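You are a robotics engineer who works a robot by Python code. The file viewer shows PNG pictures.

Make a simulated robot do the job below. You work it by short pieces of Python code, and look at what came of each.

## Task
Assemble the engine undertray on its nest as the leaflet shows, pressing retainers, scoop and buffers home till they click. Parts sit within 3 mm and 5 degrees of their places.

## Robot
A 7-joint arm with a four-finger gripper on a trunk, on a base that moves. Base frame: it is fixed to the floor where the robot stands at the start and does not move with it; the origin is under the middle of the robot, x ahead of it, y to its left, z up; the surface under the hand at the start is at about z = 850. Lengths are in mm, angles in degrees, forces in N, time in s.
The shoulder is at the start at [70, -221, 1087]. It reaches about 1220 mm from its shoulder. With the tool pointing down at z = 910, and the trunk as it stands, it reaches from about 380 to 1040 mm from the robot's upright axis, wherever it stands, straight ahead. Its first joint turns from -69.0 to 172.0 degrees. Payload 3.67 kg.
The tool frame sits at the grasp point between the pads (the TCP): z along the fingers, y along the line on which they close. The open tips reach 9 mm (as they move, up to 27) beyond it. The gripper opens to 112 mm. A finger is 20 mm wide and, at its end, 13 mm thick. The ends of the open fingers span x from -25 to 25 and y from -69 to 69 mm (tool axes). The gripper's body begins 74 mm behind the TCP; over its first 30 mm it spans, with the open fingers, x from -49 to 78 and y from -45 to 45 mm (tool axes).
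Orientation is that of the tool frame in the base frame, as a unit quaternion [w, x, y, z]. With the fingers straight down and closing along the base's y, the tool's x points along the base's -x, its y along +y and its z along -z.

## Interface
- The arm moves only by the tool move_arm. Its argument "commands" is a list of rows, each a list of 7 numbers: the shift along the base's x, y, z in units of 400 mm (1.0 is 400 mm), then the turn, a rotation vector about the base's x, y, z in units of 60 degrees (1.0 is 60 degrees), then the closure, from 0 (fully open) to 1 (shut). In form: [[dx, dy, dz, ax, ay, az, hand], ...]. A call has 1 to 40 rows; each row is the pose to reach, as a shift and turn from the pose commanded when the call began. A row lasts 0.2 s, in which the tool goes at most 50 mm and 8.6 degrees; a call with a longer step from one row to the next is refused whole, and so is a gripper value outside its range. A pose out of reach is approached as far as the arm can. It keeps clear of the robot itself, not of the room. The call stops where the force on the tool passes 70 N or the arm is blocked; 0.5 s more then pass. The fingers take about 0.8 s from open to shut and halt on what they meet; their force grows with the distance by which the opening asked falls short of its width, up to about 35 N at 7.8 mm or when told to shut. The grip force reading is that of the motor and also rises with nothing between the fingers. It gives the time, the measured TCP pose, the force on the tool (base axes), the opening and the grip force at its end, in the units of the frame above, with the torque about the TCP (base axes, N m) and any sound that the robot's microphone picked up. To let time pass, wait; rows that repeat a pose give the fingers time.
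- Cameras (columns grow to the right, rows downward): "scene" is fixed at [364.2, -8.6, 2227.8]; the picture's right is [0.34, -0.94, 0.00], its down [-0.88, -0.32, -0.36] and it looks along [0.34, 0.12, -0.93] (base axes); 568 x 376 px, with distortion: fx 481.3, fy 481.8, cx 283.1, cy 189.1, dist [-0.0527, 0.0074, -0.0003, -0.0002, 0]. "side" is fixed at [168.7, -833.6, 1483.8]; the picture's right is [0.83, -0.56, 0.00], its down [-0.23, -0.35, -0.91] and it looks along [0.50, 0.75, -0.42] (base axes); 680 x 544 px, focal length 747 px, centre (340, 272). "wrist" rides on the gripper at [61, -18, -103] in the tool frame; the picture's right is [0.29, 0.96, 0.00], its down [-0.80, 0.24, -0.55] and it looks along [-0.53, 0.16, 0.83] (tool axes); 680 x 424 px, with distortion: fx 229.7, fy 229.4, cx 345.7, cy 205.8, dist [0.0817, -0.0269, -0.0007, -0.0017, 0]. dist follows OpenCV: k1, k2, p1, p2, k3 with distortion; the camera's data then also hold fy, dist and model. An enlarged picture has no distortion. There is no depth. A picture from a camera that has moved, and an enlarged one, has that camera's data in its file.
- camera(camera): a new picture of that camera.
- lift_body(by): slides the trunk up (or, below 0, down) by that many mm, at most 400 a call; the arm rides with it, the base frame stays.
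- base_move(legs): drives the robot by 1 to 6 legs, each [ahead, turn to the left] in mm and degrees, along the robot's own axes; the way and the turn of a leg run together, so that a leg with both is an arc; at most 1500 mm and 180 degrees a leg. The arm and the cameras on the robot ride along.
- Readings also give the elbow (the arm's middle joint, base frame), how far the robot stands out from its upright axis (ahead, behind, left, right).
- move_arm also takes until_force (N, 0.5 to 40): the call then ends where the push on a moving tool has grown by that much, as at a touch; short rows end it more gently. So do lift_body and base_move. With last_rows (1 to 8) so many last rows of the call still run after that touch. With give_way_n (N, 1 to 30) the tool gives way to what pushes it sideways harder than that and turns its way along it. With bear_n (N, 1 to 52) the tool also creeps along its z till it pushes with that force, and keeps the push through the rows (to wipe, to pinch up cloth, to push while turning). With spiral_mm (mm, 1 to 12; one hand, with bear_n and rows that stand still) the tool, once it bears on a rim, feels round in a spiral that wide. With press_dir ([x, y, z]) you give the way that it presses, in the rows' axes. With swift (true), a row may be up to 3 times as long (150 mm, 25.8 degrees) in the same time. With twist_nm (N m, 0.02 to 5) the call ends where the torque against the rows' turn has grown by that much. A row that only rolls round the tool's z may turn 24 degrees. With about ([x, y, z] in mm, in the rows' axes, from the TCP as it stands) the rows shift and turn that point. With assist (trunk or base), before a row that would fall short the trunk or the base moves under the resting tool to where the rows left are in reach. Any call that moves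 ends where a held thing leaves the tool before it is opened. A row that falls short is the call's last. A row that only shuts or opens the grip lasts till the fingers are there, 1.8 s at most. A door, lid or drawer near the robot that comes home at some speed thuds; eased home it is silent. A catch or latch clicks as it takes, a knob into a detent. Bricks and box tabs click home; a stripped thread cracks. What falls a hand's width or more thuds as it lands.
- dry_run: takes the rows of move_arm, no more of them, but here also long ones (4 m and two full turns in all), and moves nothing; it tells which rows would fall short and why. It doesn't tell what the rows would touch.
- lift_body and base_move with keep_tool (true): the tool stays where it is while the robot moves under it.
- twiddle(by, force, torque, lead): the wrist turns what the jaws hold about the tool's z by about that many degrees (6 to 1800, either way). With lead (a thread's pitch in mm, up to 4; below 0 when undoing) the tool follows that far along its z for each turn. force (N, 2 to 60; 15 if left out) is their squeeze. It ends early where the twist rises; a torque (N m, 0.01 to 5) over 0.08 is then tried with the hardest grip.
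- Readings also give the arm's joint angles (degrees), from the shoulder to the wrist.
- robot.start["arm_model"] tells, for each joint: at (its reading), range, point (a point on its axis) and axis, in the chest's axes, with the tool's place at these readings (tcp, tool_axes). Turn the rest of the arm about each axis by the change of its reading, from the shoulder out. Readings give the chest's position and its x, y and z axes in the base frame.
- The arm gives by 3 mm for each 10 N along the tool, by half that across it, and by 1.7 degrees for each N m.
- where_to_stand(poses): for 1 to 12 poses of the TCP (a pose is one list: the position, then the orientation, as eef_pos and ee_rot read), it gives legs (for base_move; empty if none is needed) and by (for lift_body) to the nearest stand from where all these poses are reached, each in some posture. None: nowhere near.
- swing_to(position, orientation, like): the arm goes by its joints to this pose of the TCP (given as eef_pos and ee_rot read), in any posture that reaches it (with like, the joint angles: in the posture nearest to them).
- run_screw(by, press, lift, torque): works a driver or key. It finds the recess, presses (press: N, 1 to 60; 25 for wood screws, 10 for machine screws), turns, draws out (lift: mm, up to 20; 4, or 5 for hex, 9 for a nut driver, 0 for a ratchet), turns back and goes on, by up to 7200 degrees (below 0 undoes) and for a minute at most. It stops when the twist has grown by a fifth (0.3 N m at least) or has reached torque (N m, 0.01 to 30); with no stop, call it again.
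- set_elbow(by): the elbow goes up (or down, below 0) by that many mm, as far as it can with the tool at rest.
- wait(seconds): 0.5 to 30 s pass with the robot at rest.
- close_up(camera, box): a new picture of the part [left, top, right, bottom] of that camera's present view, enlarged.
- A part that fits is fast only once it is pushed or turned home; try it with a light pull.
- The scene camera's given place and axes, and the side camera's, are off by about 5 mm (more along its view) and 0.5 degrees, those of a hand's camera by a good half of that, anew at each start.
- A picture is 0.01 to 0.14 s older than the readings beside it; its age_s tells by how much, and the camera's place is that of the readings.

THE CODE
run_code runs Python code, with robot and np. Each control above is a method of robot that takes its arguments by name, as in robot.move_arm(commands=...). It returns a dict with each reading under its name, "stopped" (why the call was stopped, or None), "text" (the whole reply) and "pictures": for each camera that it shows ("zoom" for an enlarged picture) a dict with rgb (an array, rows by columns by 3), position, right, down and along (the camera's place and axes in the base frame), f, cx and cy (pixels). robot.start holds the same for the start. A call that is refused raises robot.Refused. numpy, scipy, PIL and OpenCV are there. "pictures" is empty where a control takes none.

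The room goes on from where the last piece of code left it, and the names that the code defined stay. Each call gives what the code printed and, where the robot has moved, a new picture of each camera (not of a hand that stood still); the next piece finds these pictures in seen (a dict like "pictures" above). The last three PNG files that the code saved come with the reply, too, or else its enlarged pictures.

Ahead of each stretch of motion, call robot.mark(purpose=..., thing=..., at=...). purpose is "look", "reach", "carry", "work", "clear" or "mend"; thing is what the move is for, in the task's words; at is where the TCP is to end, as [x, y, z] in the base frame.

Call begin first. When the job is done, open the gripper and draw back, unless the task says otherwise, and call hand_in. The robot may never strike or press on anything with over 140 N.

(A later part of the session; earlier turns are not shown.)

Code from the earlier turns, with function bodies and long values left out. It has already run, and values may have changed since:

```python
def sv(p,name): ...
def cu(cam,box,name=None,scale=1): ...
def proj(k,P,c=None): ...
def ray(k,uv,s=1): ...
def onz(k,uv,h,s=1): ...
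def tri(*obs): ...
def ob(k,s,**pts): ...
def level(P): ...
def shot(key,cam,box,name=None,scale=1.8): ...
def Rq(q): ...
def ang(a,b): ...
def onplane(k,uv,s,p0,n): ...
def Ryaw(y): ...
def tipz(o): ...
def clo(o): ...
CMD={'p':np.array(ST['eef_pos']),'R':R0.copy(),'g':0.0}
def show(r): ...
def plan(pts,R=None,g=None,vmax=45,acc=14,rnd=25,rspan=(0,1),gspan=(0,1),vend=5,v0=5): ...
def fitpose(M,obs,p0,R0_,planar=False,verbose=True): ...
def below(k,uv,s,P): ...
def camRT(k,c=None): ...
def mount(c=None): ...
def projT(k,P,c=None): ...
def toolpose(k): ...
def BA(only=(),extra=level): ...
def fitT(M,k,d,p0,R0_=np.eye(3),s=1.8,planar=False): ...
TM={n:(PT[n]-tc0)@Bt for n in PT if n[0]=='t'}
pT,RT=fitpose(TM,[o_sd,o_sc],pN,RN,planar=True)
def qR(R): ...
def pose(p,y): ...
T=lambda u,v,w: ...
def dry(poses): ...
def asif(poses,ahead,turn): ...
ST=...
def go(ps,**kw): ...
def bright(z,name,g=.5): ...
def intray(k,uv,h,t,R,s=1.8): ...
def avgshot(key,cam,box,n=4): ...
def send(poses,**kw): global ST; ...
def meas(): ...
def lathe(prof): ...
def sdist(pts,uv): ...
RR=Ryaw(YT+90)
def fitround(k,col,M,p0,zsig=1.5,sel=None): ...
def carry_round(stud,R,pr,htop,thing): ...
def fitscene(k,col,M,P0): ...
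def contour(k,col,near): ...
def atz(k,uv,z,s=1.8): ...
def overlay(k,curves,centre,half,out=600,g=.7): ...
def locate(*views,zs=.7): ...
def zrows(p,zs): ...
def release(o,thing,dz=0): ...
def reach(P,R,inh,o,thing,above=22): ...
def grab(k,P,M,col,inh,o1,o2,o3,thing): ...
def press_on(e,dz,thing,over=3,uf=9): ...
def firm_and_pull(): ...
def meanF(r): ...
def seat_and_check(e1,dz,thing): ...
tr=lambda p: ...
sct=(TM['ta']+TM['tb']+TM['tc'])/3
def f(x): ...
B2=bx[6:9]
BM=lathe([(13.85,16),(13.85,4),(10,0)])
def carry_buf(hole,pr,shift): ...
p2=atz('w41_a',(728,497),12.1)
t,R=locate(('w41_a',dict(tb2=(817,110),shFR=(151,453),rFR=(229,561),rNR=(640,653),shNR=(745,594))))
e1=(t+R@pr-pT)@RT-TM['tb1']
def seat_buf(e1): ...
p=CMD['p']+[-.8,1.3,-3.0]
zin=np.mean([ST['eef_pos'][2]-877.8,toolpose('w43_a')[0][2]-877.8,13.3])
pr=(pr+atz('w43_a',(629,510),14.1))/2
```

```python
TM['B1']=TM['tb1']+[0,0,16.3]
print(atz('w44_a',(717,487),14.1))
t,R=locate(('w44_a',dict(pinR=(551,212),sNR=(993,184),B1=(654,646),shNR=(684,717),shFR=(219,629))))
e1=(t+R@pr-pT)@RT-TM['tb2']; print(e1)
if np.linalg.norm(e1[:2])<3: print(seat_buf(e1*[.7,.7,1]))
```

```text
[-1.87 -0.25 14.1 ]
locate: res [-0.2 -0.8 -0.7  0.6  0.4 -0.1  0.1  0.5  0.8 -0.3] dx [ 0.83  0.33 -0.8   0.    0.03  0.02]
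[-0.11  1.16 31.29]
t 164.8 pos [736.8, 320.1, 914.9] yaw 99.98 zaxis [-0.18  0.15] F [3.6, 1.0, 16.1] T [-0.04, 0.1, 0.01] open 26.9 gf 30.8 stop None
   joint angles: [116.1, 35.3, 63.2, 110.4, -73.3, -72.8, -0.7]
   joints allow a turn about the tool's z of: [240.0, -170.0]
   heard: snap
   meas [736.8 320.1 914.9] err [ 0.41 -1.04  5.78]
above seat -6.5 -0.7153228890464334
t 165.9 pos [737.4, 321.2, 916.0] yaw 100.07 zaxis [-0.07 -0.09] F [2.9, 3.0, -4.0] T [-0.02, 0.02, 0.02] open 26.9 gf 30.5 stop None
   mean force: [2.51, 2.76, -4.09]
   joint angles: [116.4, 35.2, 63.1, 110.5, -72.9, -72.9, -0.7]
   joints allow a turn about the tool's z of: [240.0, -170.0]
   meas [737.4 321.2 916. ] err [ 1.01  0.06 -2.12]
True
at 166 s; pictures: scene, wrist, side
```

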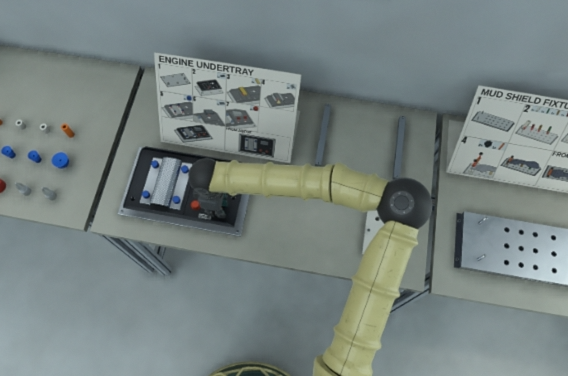

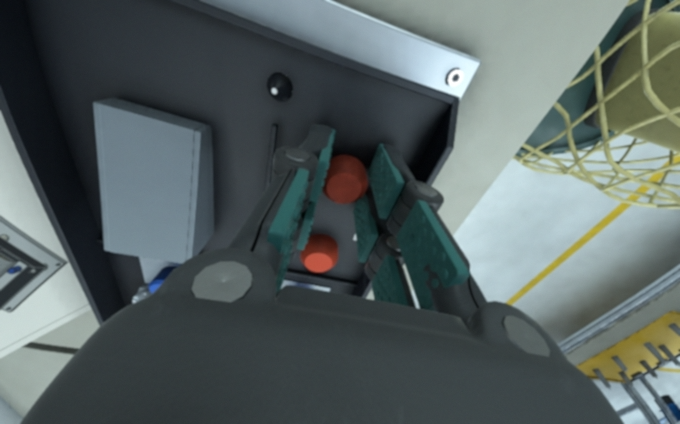

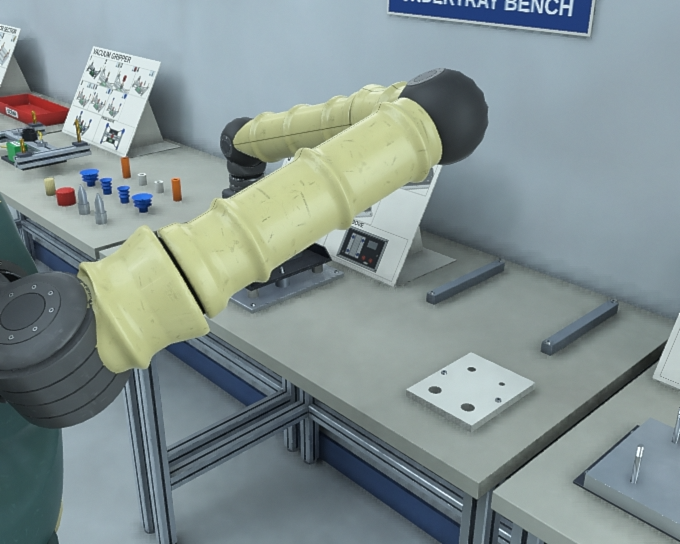

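```python
end=np.array([790,-10,1010.])
robot.mark(purpose='clear',thing='buffer',at=list(end))
p=CMD['p']+[.5,.4,-2.8]
send([(p,CMD['R'],CMD['g']),(p,CMD['R'],clo(38))])
up=CMD['p'].copy(); up[2]=1005
go(plan([up,end],g=0.0,rnd=40,gspan=(.2,.9),acc=10))
bright(shot('e_sd','side',[138,185,350,320]),'a.png',.85)
bright(shot('e_sc','scene',[112,140,262,240]),'b.png',.85)
```

```text
t 166.6 pos [735.0, 320.3, 914.2] yaw 100.07 zaxis [-0.16 -0.01] F [-0.6, 0.0, 0.2] T [0.01, 0.02, 0.01] open 37.6 gf 0.1 stop None
   joint angles: [116.4, 35.2, 63.0, 110.6, -73.0, -72.8, -0.7]
   joints allow a turn about the tool's z of: [240.0, -170.0]
   meas [735.  320.3 914.2] err [-1.89 -1.24 -1.12]
t 169.6 pos [788.9, -9.7, 1009.7] yaw 99.98 zaxis [0.05 0.41] F [0.3, -0.1, 0.4] T [-0.02, 0.02, -0.03] open 111.9 gf 0.1 stop None
   joint angles: [133.2, 75.2, 60.3, 124.4, -74.7, -94.2, -21.4]
   joints allow a turn about the tool's z of: [190.0, -150.0]
   meas [ 788.9   -9.7 1009.7] err [-1.1  0.3 -0.3]
cmd [ 790.  -10. 1010.]
at 170 s; pictures: scene, wrist, side, a.png, b.png
```

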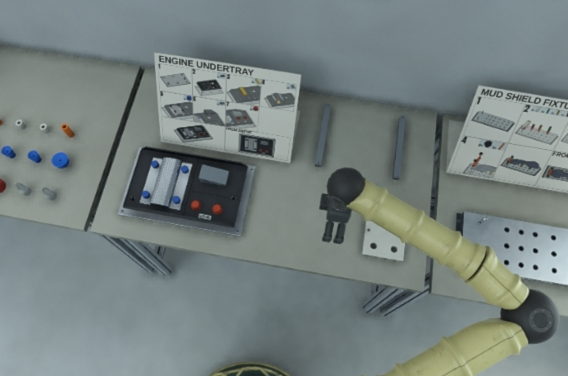

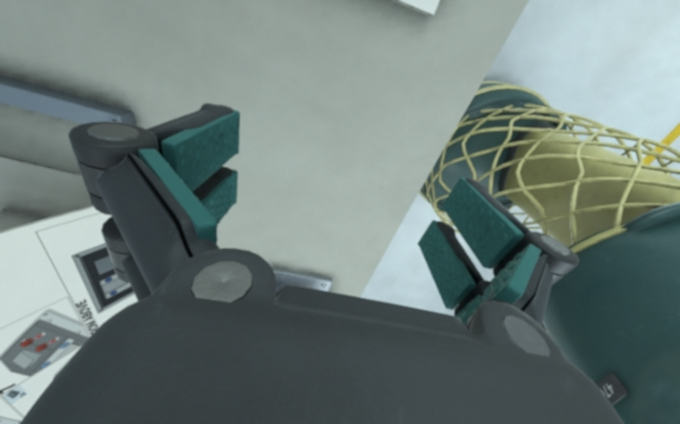

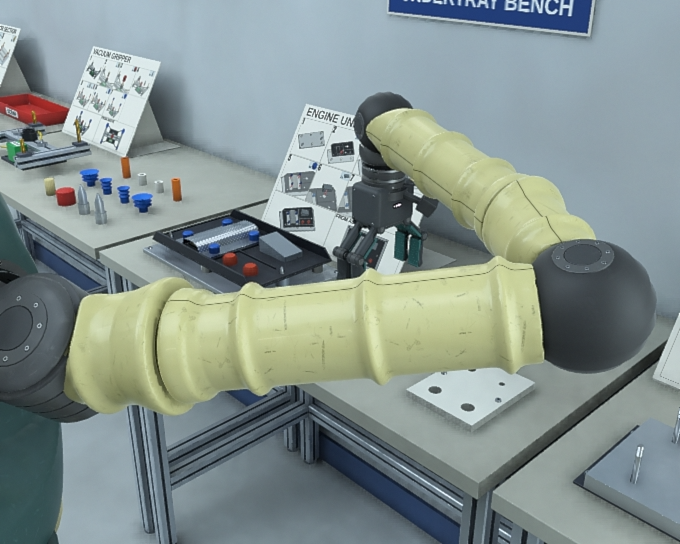

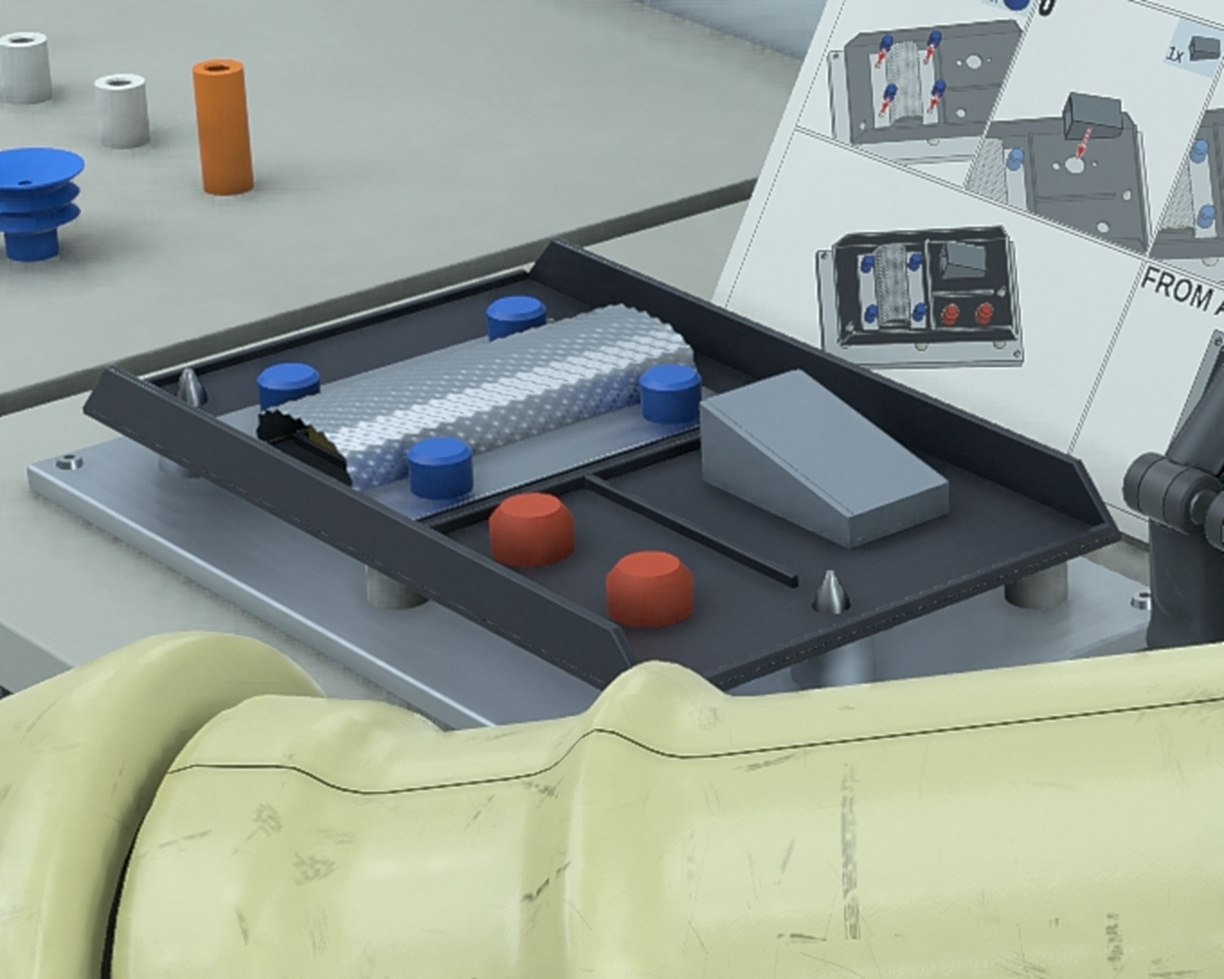

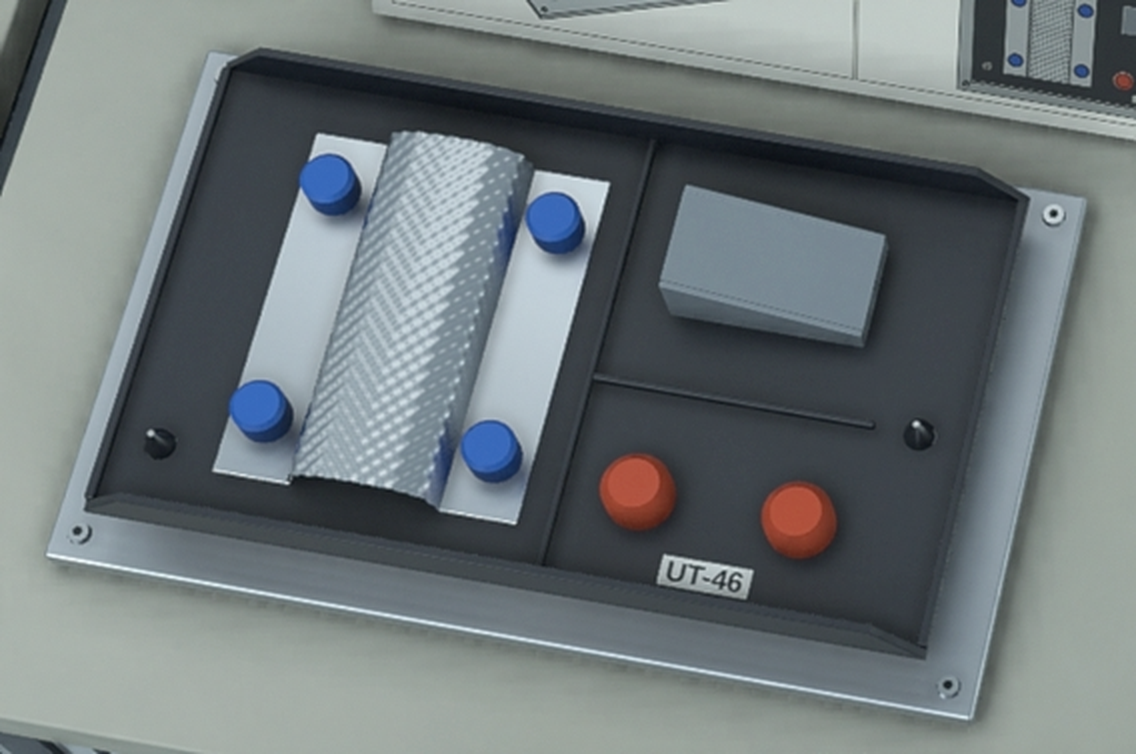

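```python
for n,a,b,ref in [('rFL',(516,307),(326,178),TM['rFL']),('rFR',(670,376),(552,216),TM['rFR']),('rNL',(288,374),(256,406),TM['rNL']),('rNR',(440,449),(488,446),TM['rNR']),
 ('b1',(531,505),(634,484),TM['tb1']+[0,0,16]),('b2',(650,564),(797,513),TM['tb2']+[0,0,16]),
 ('scoopFL',(798,369),(686,185),sct+[22,39.7,29.5]),('scoopNL',(699,402),(659,285),sct+[-22,39.7,29.5]),('scoopFR',(949,482),(885,235),sct+[22,-39.7,11.7]),('trayFL',(554,239),(261,48),TM['twFL']),('trayFR',(1080,458),(978,168),TM['twFR'])]:
    print(n,(tri(('e_sd',a,1.8),('e_sc',b,2))-pT)@RT-ref)
```

```text
rFL [-0.31 -0.22 -0.51]
rFR [-0.25 -0.1  -0.68]
rNL [-0.82 -0.21 -0.03]
rNR [-0.65 -0.29 -0.31]
b1 [-0.62  0.04  0.46]
b2 [-0.85 -0.71  0.45]
scoopFL [-0.51  0.17  0.73]
scoopNL [-0.32  0.49  0.32]
scoopFR [ 0.25  0.26 -0.1 ]
trayFL [ 0.31  0.68 -0.46]
trayFR [-0.02  0.11  0.12]
at 170 s; pictures: none, as the robot has not moved
```

Request:
hand_in()

```text
Handed in.
```

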